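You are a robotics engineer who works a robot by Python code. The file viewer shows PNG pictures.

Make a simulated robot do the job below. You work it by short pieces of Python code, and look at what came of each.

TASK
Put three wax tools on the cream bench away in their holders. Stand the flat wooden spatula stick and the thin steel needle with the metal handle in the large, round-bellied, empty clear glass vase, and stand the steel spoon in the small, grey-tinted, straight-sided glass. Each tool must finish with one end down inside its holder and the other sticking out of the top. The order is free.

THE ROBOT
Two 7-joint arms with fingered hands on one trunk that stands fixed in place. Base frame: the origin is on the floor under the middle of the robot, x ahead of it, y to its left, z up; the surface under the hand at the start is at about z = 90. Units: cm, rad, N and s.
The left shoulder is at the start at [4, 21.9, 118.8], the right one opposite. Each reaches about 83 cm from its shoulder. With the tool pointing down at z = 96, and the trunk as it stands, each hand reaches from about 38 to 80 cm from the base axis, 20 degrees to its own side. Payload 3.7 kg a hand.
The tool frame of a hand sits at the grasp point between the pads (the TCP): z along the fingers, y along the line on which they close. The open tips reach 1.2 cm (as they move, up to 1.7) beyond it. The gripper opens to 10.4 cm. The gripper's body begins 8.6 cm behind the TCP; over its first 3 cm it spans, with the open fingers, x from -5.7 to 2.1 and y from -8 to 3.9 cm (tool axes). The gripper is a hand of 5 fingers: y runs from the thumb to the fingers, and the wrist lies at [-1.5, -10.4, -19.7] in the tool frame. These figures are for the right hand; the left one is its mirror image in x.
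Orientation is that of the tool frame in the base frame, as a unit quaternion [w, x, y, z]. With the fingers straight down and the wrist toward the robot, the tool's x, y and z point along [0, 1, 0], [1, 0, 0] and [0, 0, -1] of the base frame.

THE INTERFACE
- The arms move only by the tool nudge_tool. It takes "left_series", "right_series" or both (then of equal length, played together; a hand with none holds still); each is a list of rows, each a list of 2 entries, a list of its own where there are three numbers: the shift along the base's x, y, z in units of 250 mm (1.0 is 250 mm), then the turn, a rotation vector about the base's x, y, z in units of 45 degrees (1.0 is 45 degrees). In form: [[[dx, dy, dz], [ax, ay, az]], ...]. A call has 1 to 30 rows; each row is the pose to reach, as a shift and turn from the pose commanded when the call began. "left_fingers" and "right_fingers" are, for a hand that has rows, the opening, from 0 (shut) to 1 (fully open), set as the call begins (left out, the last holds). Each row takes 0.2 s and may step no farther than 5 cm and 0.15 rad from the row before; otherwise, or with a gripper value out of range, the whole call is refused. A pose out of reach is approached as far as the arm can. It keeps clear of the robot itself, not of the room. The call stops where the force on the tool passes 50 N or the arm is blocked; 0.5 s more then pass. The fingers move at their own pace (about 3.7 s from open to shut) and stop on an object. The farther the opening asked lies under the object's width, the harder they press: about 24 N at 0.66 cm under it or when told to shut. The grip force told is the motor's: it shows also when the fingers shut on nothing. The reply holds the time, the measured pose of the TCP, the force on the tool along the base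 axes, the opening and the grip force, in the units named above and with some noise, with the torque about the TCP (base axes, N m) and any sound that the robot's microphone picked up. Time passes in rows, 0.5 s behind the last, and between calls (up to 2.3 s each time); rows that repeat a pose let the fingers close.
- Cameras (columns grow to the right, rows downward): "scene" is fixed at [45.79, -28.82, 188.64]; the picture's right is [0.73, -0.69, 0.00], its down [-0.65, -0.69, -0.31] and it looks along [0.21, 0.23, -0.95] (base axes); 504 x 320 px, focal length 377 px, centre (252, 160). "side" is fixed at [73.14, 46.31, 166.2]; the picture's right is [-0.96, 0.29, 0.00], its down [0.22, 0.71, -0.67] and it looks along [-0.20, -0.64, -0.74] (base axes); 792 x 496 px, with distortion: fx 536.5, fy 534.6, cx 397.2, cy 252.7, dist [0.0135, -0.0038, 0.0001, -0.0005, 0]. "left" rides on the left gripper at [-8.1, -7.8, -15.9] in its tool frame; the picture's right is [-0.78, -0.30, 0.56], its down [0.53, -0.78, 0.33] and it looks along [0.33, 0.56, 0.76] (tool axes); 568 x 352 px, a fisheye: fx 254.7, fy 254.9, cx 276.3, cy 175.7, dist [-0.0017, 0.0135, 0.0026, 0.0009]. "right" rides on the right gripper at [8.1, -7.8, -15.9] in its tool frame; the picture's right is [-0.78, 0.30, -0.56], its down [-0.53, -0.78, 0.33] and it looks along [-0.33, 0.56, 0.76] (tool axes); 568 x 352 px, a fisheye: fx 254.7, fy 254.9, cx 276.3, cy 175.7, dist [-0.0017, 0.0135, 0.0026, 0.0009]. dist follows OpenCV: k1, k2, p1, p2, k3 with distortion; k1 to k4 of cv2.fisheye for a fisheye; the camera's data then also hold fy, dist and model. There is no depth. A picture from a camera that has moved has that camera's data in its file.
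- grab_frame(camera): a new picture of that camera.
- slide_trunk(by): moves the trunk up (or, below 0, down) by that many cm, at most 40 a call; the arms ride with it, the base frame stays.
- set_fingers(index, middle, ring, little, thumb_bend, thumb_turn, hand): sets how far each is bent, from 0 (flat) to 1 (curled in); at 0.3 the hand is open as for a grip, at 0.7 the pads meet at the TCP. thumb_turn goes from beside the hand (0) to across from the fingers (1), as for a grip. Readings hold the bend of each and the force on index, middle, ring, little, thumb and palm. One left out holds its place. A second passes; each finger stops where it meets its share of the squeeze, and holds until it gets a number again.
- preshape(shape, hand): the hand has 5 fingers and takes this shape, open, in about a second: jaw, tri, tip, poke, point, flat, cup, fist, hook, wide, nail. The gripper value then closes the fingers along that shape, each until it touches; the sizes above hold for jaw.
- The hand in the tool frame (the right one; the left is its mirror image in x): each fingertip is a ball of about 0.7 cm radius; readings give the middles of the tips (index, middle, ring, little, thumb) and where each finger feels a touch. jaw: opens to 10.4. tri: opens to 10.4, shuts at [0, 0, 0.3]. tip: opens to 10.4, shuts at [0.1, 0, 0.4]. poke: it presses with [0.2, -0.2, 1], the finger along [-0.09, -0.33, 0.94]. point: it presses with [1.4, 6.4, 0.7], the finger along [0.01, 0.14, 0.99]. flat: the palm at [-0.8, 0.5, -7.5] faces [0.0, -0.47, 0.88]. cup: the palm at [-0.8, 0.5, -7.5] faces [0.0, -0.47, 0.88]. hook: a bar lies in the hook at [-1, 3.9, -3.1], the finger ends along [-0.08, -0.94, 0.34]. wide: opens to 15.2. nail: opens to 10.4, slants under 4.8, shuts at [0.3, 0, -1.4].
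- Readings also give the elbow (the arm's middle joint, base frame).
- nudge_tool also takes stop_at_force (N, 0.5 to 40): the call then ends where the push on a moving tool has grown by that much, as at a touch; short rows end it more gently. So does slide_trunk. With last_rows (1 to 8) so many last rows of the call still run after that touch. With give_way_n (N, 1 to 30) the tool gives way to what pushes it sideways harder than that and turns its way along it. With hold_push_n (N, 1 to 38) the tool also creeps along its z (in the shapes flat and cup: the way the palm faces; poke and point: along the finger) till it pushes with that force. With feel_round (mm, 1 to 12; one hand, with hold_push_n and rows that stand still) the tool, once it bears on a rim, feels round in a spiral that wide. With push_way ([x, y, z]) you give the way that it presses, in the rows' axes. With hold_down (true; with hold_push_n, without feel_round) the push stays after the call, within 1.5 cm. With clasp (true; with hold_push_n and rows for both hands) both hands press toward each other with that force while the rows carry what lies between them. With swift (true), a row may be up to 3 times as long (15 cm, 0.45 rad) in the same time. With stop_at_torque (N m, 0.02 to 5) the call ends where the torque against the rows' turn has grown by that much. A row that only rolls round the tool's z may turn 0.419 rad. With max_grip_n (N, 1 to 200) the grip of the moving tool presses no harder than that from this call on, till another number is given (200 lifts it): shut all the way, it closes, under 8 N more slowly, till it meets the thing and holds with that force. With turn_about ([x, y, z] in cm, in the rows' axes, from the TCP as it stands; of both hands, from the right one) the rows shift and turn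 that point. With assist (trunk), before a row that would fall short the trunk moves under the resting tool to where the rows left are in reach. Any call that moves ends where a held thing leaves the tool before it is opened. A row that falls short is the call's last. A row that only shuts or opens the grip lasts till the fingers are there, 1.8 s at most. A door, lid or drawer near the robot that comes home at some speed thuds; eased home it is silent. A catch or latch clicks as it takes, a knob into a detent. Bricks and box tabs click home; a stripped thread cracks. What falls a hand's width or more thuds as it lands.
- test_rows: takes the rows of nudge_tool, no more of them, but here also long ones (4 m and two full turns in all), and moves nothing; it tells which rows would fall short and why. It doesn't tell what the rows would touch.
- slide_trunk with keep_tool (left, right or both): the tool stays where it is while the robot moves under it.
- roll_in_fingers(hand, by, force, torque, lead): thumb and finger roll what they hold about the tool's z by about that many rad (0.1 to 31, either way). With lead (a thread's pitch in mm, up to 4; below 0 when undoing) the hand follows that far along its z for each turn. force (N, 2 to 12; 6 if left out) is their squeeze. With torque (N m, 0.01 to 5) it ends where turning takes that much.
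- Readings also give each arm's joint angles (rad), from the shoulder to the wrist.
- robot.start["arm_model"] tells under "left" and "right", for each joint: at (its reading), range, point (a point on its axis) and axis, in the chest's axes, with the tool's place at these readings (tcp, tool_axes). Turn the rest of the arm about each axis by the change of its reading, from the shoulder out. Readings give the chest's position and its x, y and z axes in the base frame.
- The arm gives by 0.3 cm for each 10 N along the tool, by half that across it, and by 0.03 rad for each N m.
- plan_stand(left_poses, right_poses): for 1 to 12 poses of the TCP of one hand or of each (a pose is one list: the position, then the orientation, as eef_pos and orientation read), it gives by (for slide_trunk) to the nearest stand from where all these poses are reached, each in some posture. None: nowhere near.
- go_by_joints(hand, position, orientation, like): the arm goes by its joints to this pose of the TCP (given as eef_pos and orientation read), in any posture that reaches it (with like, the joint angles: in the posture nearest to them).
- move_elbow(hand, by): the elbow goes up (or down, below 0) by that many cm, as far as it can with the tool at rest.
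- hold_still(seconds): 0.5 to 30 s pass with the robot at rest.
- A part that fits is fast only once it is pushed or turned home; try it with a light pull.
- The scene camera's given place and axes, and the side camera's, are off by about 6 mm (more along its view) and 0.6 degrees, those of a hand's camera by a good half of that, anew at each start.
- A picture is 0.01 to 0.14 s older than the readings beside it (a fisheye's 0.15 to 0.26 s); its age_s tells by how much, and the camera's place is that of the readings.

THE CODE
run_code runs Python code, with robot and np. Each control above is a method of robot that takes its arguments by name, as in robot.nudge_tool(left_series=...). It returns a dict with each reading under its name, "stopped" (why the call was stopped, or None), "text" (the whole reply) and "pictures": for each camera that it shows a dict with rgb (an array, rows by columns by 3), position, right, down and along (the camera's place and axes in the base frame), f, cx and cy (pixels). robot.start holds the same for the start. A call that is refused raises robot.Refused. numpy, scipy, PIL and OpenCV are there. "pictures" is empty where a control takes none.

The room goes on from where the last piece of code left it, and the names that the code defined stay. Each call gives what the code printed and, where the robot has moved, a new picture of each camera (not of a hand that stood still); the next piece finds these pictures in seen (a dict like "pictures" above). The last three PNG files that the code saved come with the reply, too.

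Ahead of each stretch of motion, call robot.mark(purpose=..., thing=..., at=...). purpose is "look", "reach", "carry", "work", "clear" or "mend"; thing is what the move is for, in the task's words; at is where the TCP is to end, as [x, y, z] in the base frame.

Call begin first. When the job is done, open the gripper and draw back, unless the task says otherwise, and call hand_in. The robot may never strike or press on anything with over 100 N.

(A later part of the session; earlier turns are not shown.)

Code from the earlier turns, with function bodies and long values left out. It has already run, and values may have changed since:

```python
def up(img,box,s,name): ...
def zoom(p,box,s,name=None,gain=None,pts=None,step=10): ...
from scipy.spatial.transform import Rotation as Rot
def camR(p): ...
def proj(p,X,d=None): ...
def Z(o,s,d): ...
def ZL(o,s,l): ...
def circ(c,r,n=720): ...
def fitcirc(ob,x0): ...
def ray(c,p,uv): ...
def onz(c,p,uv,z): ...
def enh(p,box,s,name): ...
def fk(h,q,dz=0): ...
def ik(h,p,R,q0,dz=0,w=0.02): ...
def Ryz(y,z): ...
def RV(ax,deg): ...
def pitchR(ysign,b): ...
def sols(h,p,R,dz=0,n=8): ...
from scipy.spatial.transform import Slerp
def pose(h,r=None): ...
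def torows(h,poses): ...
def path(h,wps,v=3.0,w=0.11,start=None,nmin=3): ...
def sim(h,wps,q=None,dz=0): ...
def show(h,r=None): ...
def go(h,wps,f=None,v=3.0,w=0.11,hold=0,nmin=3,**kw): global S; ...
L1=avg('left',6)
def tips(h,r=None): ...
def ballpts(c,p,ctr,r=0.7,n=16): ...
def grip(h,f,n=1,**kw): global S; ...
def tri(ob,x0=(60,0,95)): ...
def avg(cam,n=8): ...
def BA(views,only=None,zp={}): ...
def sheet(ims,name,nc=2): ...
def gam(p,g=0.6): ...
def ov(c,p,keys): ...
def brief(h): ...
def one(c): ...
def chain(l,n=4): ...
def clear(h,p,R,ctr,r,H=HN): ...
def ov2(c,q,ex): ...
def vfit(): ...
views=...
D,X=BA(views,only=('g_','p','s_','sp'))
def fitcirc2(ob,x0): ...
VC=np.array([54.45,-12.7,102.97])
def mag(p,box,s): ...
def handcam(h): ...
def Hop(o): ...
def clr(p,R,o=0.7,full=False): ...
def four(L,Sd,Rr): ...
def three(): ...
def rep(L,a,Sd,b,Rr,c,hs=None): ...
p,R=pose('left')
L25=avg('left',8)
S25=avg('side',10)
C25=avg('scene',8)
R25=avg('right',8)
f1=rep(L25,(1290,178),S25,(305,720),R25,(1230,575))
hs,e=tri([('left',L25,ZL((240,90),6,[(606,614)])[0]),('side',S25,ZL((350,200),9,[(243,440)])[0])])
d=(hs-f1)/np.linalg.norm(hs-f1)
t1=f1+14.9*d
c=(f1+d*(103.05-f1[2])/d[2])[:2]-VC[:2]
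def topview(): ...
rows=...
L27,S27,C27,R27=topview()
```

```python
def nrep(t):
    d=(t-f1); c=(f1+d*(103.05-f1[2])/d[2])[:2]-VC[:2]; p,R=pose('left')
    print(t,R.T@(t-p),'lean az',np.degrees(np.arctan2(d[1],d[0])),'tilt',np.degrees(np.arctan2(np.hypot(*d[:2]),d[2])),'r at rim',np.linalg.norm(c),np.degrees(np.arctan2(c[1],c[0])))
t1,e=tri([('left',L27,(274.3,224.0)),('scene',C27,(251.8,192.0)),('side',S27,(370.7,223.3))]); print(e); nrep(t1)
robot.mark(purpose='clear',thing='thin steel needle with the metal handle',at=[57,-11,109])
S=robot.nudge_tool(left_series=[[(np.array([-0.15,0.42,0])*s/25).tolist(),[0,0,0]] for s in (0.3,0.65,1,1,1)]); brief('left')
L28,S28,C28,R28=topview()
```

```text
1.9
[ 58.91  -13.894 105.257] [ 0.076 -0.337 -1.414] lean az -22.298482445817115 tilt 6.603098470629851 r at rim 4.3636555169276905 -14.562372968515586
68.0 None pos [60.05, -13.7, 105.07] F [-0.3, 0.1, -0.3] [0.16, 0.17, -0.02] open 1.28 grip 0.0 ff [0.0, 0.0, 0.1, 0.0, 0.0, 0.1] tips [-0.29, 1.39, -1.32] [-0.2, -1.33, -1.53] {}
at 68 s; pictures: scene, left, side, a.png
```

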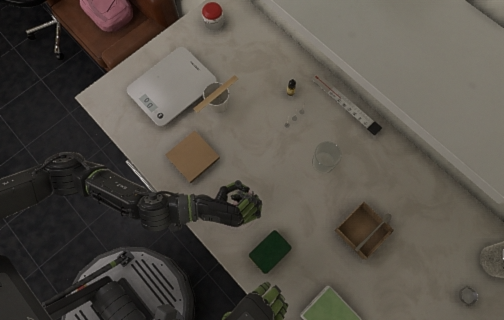

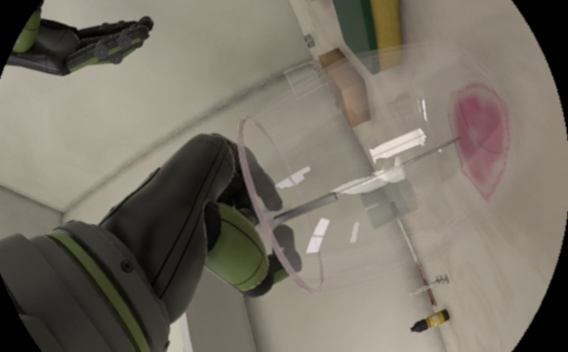

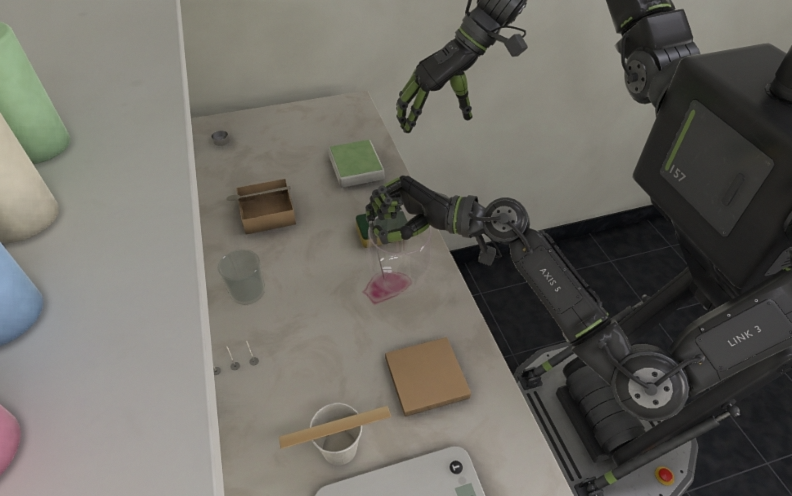

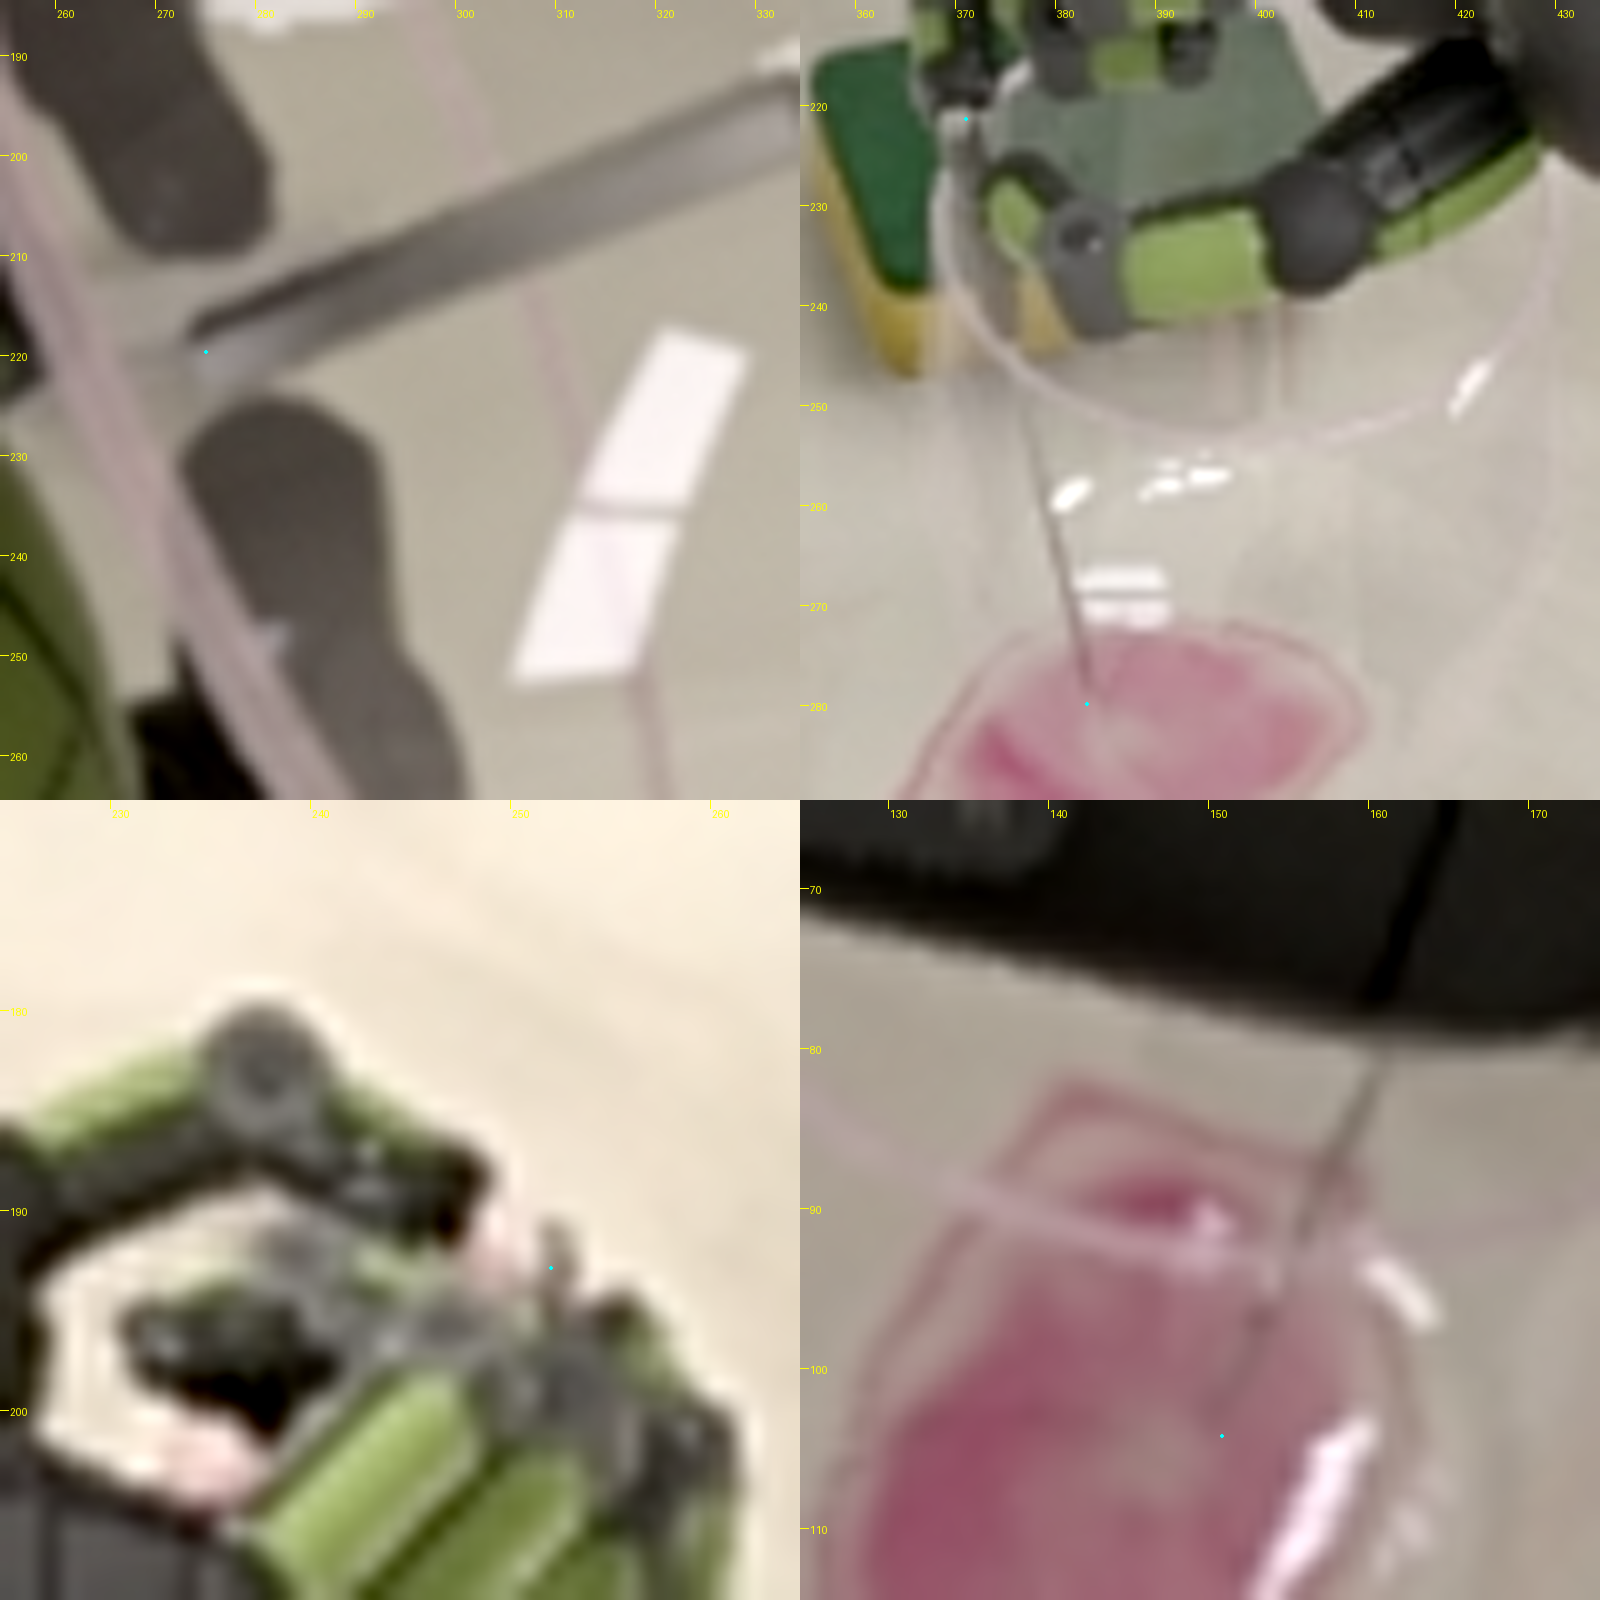

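```python
p,R=pose('left')
sn=(X['s_mm']+X['s_mp'])/2; sf=(X['s_pm']+X['s_pp'])/2; print(sn,sf)
Rs=pitchR(-1,50); Gs=np.array([-0.2,0.0,-0.73])
gs=sn+[1.05,0,-0.08]; ps_=gs-Rs@Gs; pre=ps_+[-0.6,0,1.6]; print(ps_,pre)
robot.mark(purpose='clear',thing='thin steel needle with the metal handle',at=(p+[-0.2,0,2.5]).round(1).tolist())
S=robot.nudge_tool(left_series=[[[-0.08*z/25,0,z/25],[0,0,0]] for z in (0.15,0.6,1.4,2.5)],left_fingers=0.26); 
robot.mark(purpose='reach',thing='flat wooden spatula stick',at=ps_.round(1).tolist())
p,R=pose('left'); sl=Slerp([0,1],Rot.from_matrix([R,Rs]))
go('left',[([59.5,-8,110.5],sl(0.25).as_matrix()),([63,11.5,104],sl(0.9).as_matrix()),(pre,Rs)],v=2.4,hold=1); brief('left')
L29=avg('left',5); S29=avg('side',6); C29=avg('scene',6); tp=tips('left'); print(tp[[0,4]])
ex=np.array([X[k] for k in('s_mm','s_mp','s_pm','s_pp','w1','w2','w3','T')])
zoom(gam(L29),(150,130,400,320),6,'a.png',gain=(0.5,99.9),pts=ov2('left',L29,ex))
sheet([zoom(gam(S29),(340,365,440,455),8,gain=(0.5,99.9),pts=ov2('side',S29,ex)),zoom(gam(C29),(170,75,230,129),13,gain=(0.5,99.9),pts=ov2('scene',C29,ex)),zoom(gam(S29),(345,205,445,295),8,gain=(0.5,99.9))],'b.png')
```

```text
[64.409 14.413 97.14 ] [79.38  14.442 97.162]
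[66.081 14.413 96.629] [65.481 14.413 98.229]
73.1 None pos [65.51, 14.32, 98.13] F [0.4, 0.1, -0.5] None open 2.72 grip 0.0 ff [0.0, 0.1, 0.0, 0.0, 0.0, 0.0] tips [-0.23, 2.08, -1.38] [-0.19, -2.19, -1.5] {}
[[64.449 12.239 99.038]
 [64.394 16.509 99.153]]
at 73 s; pictures: scene, left, side, a.png, b.png
```

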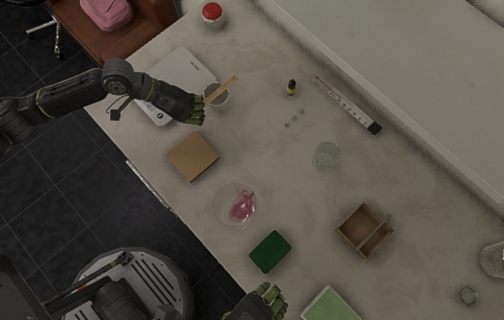

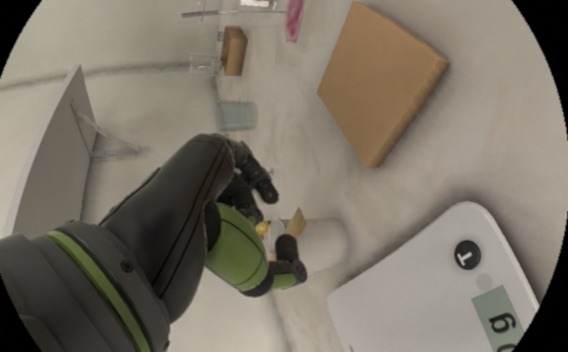

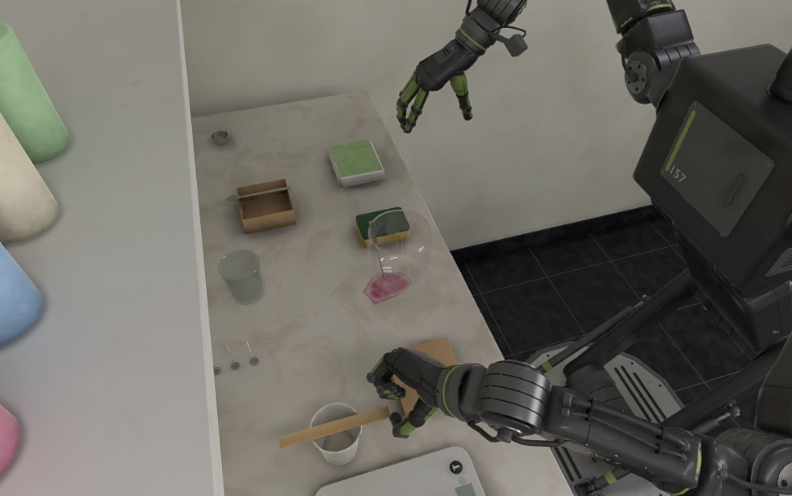

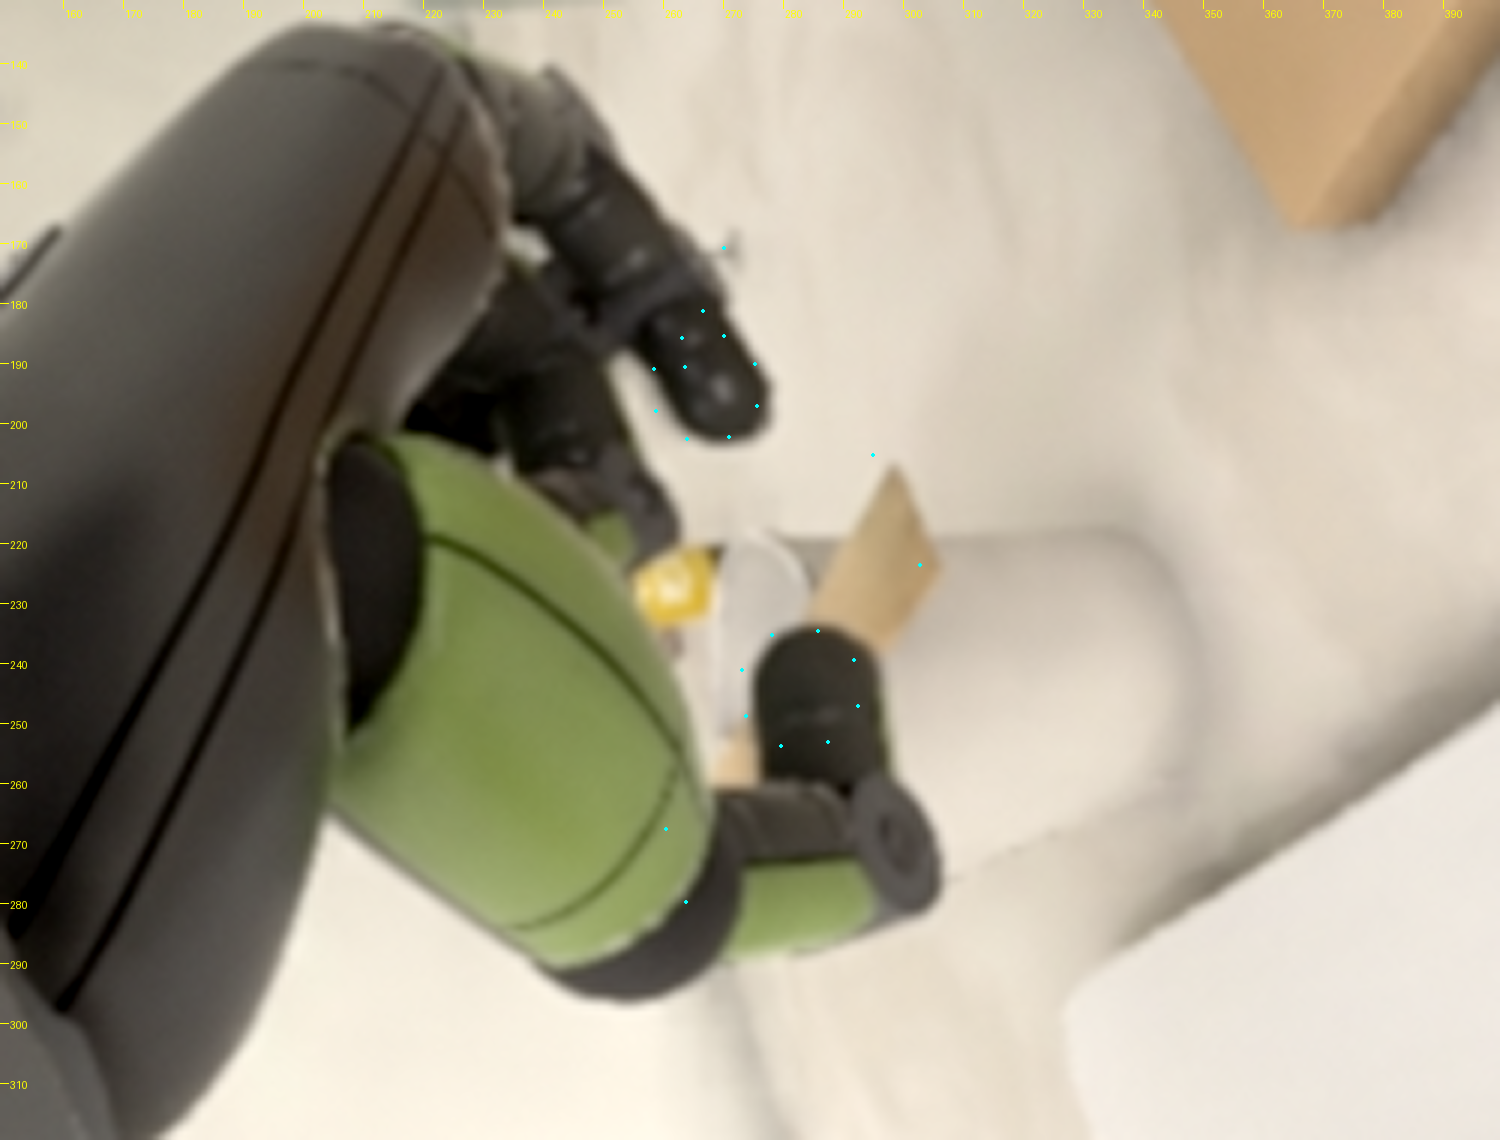

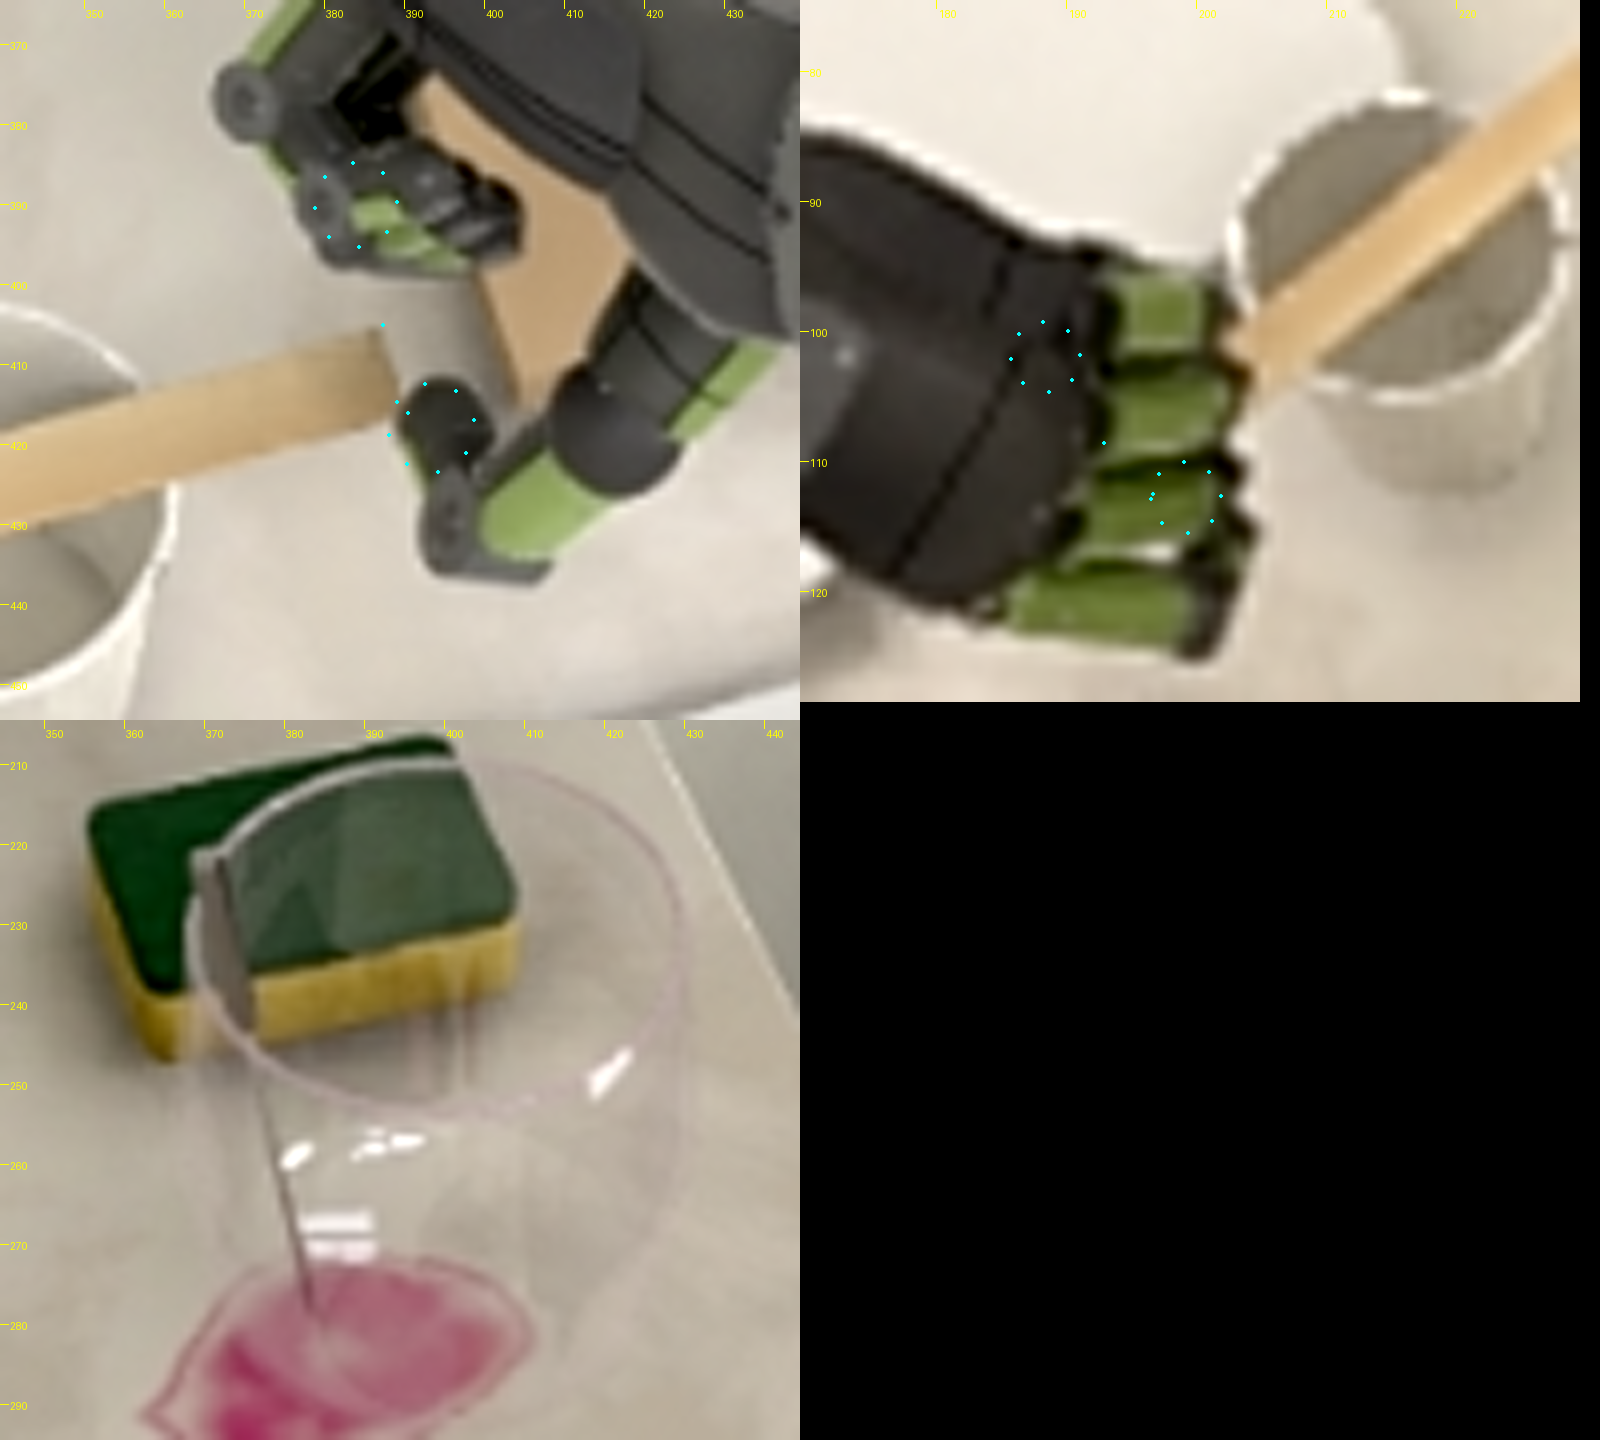

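```python
X['q_th']=tp[4]
vv=[('left',L29,{**Z((150,130),6,dict(s_mm=(891,462),s_mp=(938,567),q_th=(817,688),w1=(736,250))),'T':(467.0,254.0)}),('side',S29,Z((340,365),8,dict(q_th=(443,420),s_mm=(378,325),s_mp=(398,409))))]
views+=vv
D,X=BA(views,only=('s_','q_','T'))
print(X['q_th']-tp[4])
zoom(gam(L29),(270,195,330,255),16,'a.png',gain=(0.5,99.9)); zoom(gam(L1),(255,310,305,352),16,'b.png',gain=(0.5,99.9))
```

```text
cost 80.48632213278523
scene [-0.04 -0.4   0.09] [ 0.15 -0.51 -0.06]
side [-0.11  0.32 -0.11] [0.07 0.16 0.05]
left [-0.38 -0.12 -0.31] [ 0.14 -0.42  0.1 ]
right [ 0.27  0.11 -0.58] [-0.01 -0.01 -0.  ]
T [57.4  22.53 91.89]
q_th [64.23 16.54 99.2 ]
s_mm [64.46 13.63 97.11]
s_mp [64.49 15.22 97.04]
s_pm [79.42 13.66 97.07]
s_pp [79.45 15.29 97.11]
[-0.169  0.035  0.05 ]
at 73 s; pictures: a.png, b.png
```

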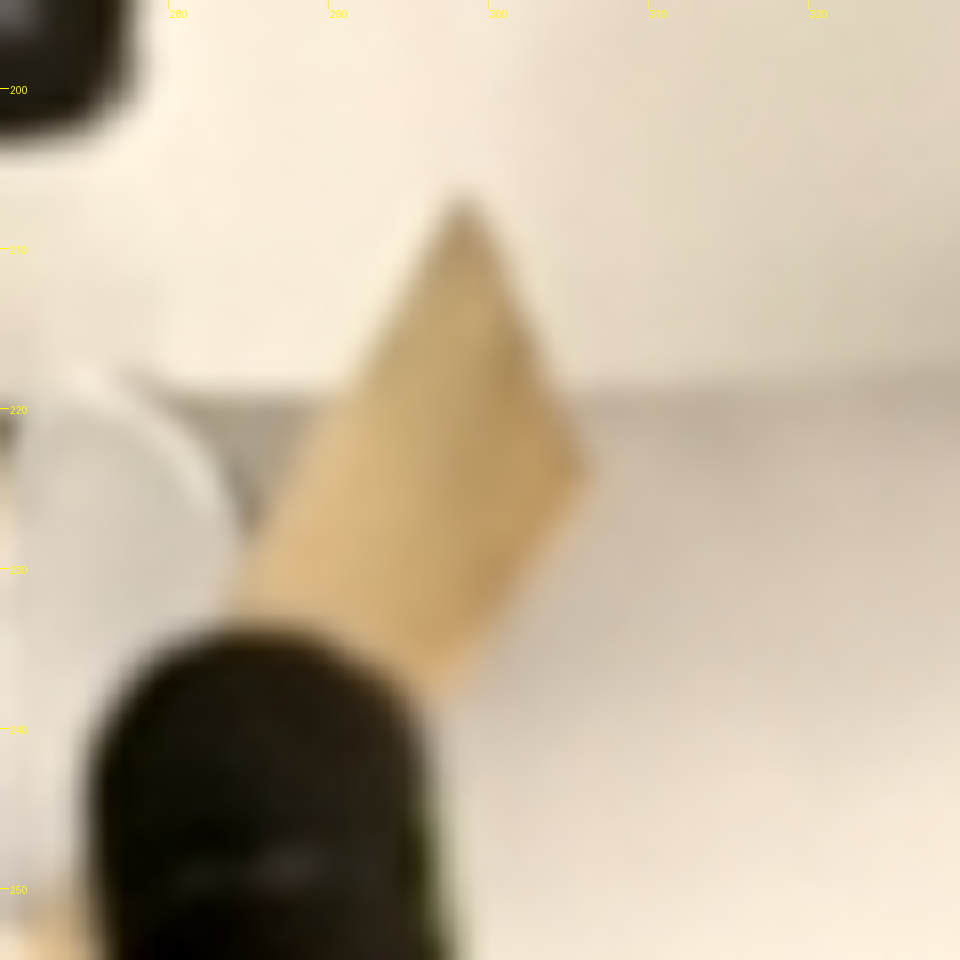

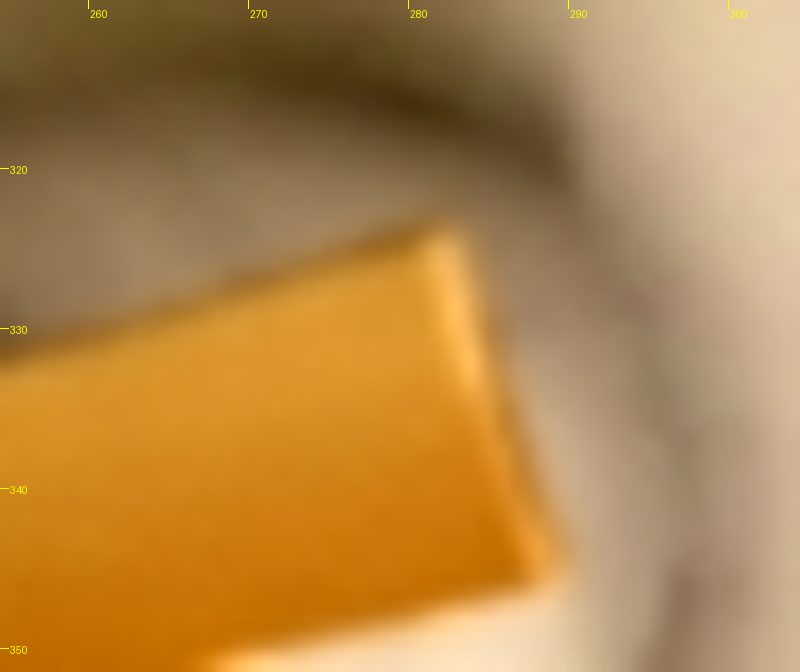

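```python
go('left',[([66.3,14.39,96.45],Rs)],v=0.7,hold=1,f=0.215); brief('left')
L30=avg('left',5); S30=avg('side',6); tp=tips('left'); p,R=pose('left'); print(tp[[0,4]],p+R@Gs,R[:,1])
ex=np.array([X[k] for k in('s_mm','s_mp','s_pm','s_pp')])
sheet([zoom(gam(L30),(240,175,320,265),10,gain=(0.5,99.9),pts=ov2('left',L30,ex)),zoom(gam(S30),(355,385,415,445),14,gain=(0.5,99.9),pts=ov2('side',S30,ex))],'a.png')
```

```text
74.4 None pos [66.36, 14.44, 96.54] F [-1.1, -0.2, 0.1] None open 2.21 grip 0.0 ff [0.1, 0.0, 0.0, 0.0, 0.0, 0.0] tips [-0.29, 1.89, -1.37] [-0.19, -1.95, -1.57] {}
[[65.26  12.546 97.398]
 [65.198 16.386 97.62 ]] [65.737 14.438 96.969] [ 0.003 -1.    -0.001]
at 74 s; pictures: scene, left, side, a.png
```

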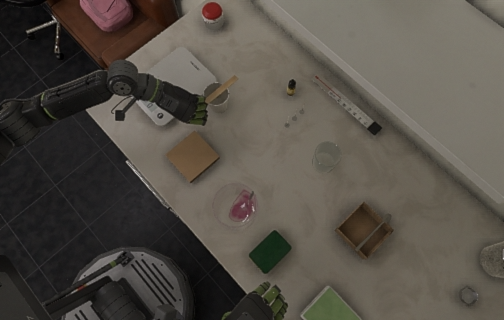

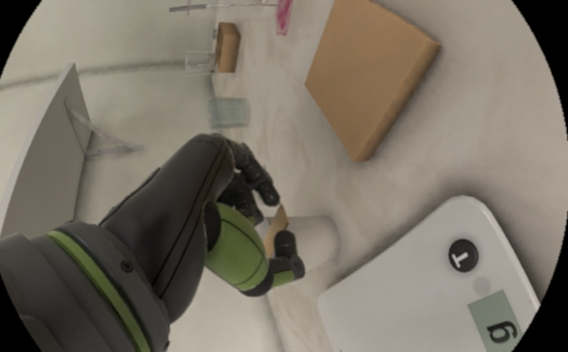

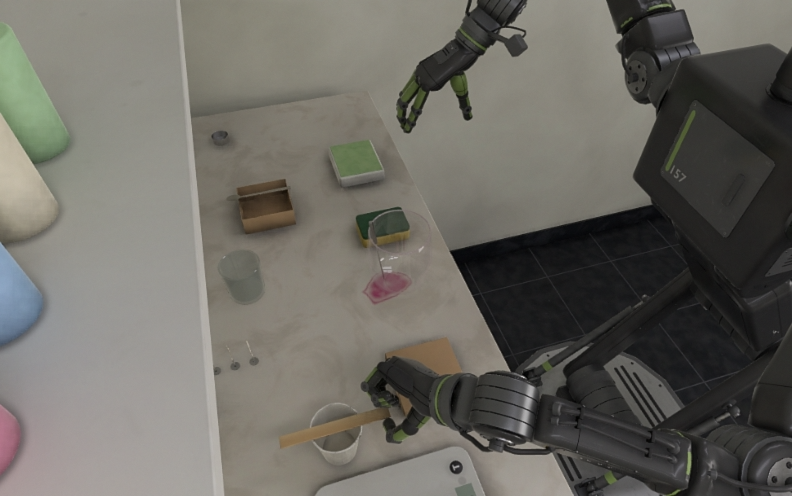

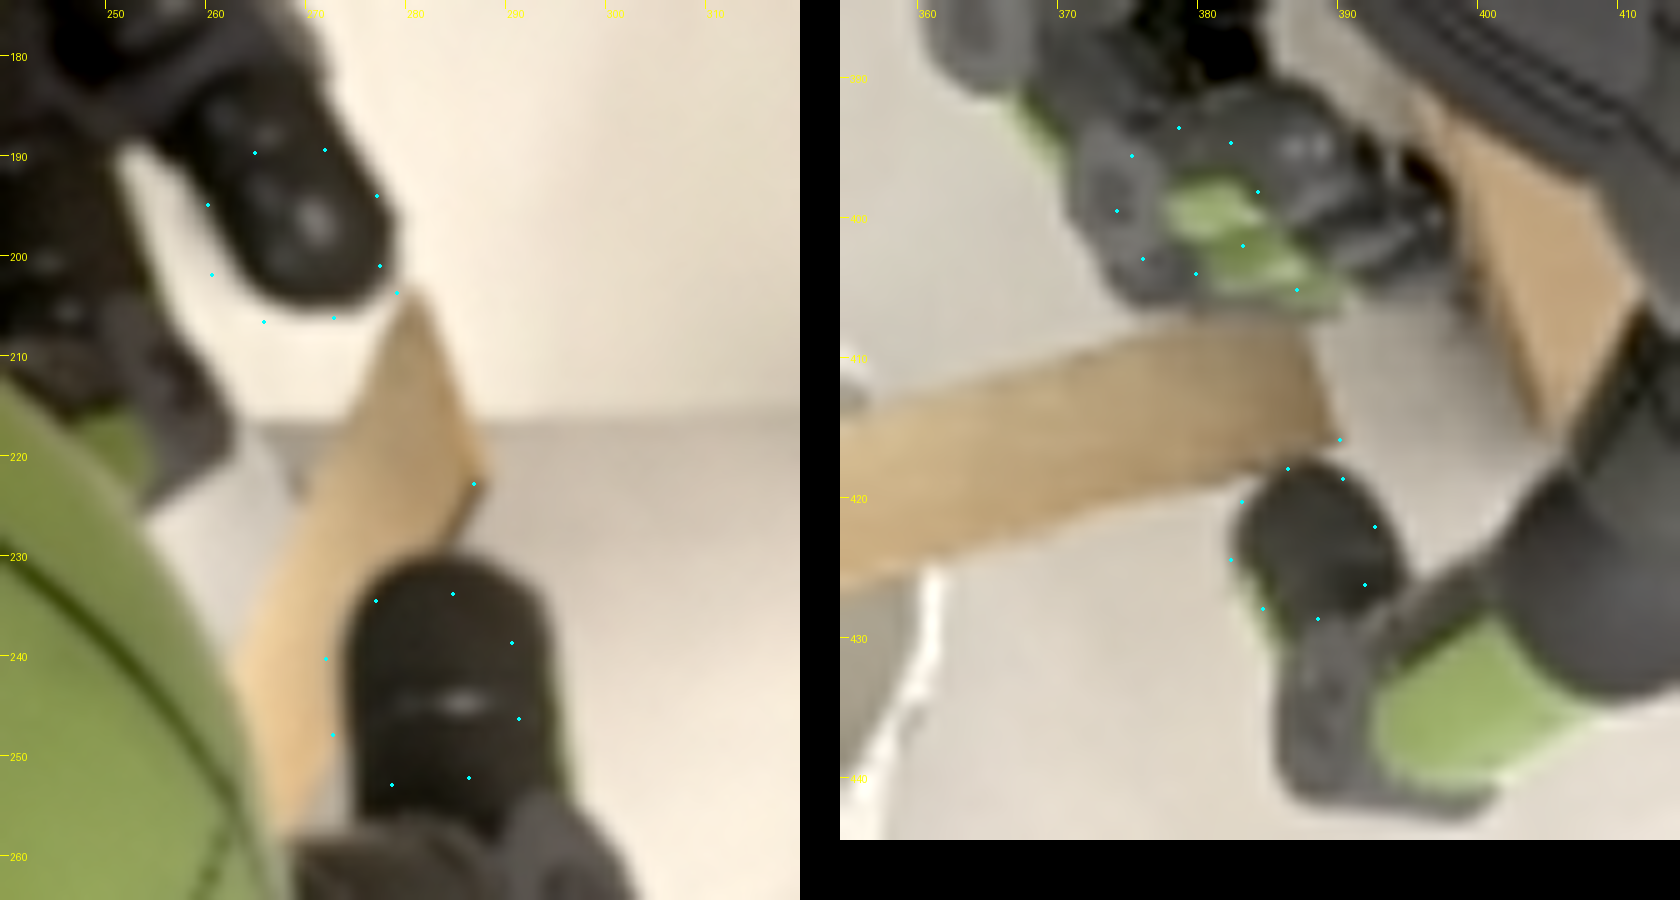

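```python
grip('left',0.065,n=1,max_grip_n=4); brief('left')
L31=one('left'); S31=one('side')
sheet([zoom(gam(L31),(240,175,340,275),8,gain=(0.5,99.9)),zoom(gam(S31),(270,375,420,475),6,gain=(0.5,99.9))],'a.png')
```

```text
75.7 None pos [66.36, 14.45, 96.54] F [0.3, 0.3, 0.2] [0.0, -0.08, -0.28] open 1.08 grip 3.4 ff [3.2, 0.0, 0.0, 0.1, 3.2, 0.0] tips [-0.38, 1.24, -1.3] [-0.32, -1.5, -1.52] {'left_touch': [[-0.17, 0.67, -0.77], None, None, None, [-0.28, -1.09, -0.79]]}
at 76 s; pictures: scene, left, side, a.png
```

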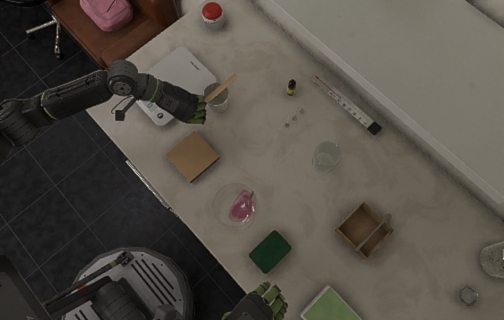

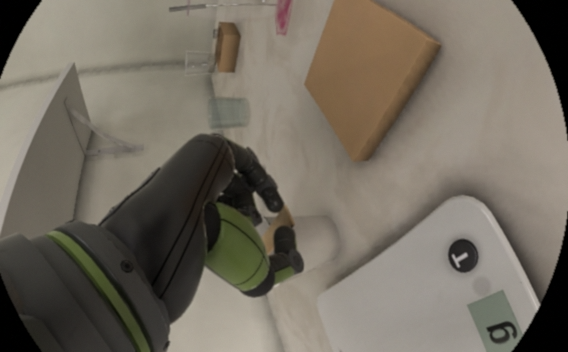

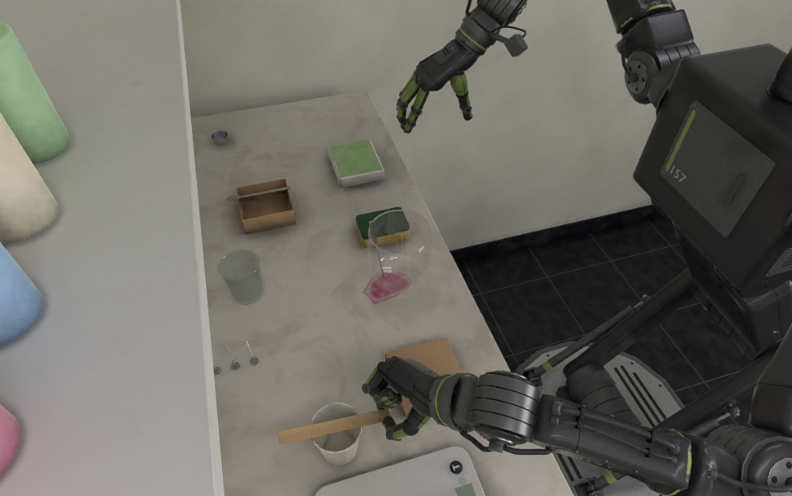

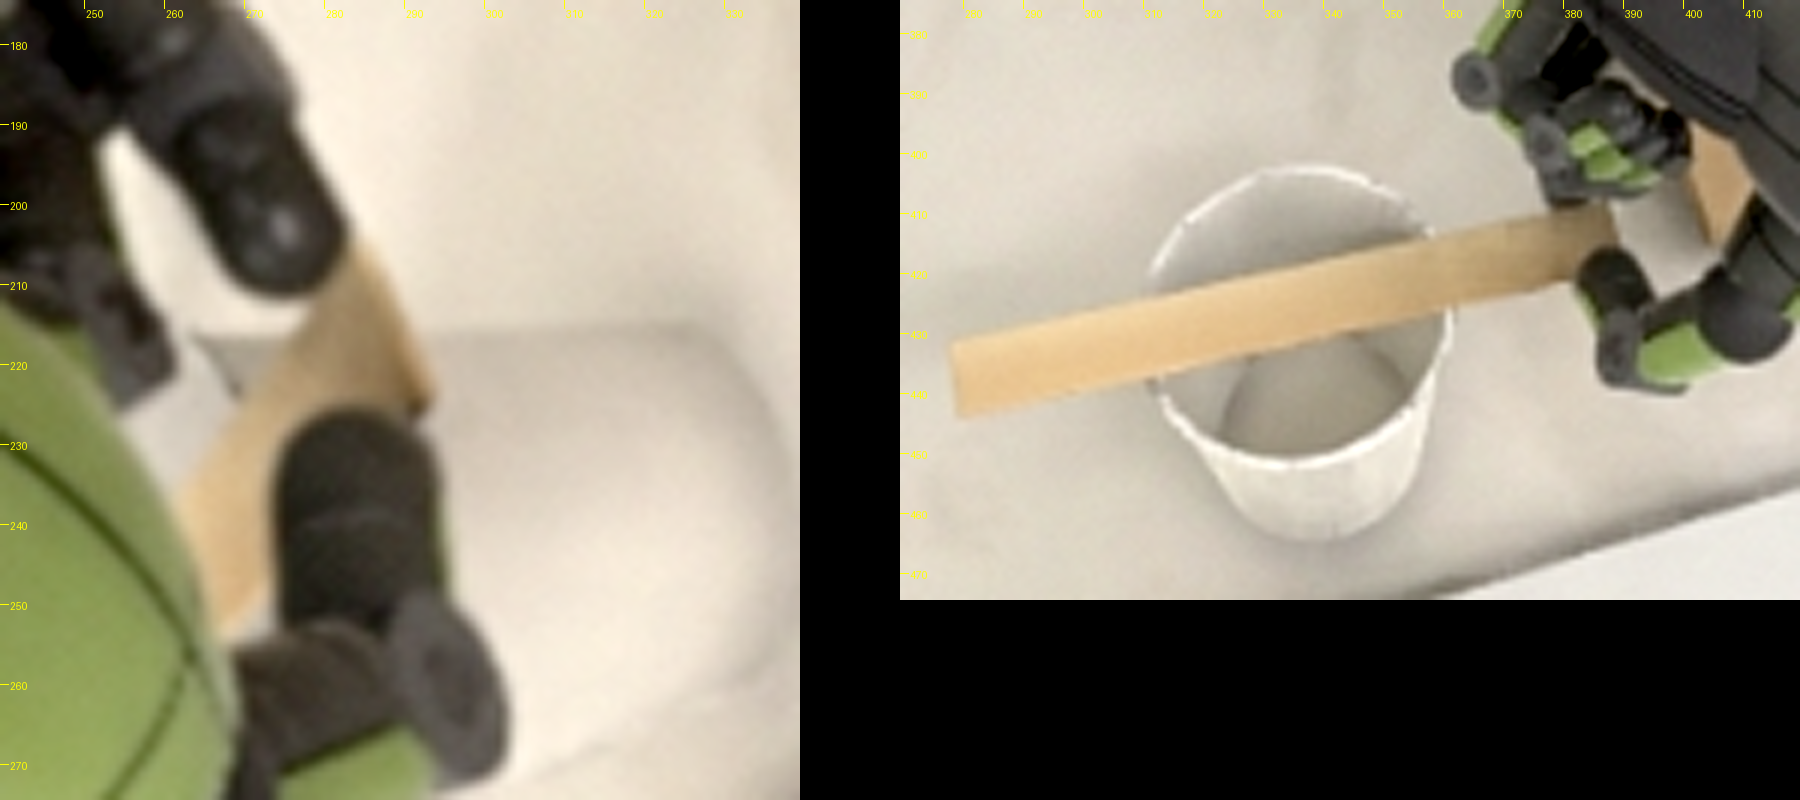

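```python
robot.mark(purpose='carry',thing='flat wooden spatula stick',at=[52.9,-8.7,104.0])
S=robot.nudge_tool(left_series=[[[0,0,z/25],[0,0,0]] for z in (0.4,1.1,1.9,2.7,3.2)]); brief('left')
L32=one('left'); S32=one('side'); C32=one('scene')
sheet([zoom(gam(L32),(240,175,340,275),8,gain=(0.5,99.9)),zoom(gam(S32),(265,365,415,475),6,gain=(0.5,99.9)),zoom(gam(C32),(180,60,250,120),10,gain=(0.5,99.9))],'a.png')
```

```text
77.8 None pos [66.36, 14.33, 99.74] F [0.2, -0.6, -0.1] None open 0.99 grip 3.6 ff [3.6, 0.0, 0.1, 0.0, 3.6, 0.1] tips [-0.28, 1.22, -1.3] [-0.18, -1.47, -1.4] {'left_touch': [[-0.11, 0.72, -0.81], None, None, None, [-0.28, -0.99, -0.72]]}
at 78 s; pictures: scene, left, side, a.png
```

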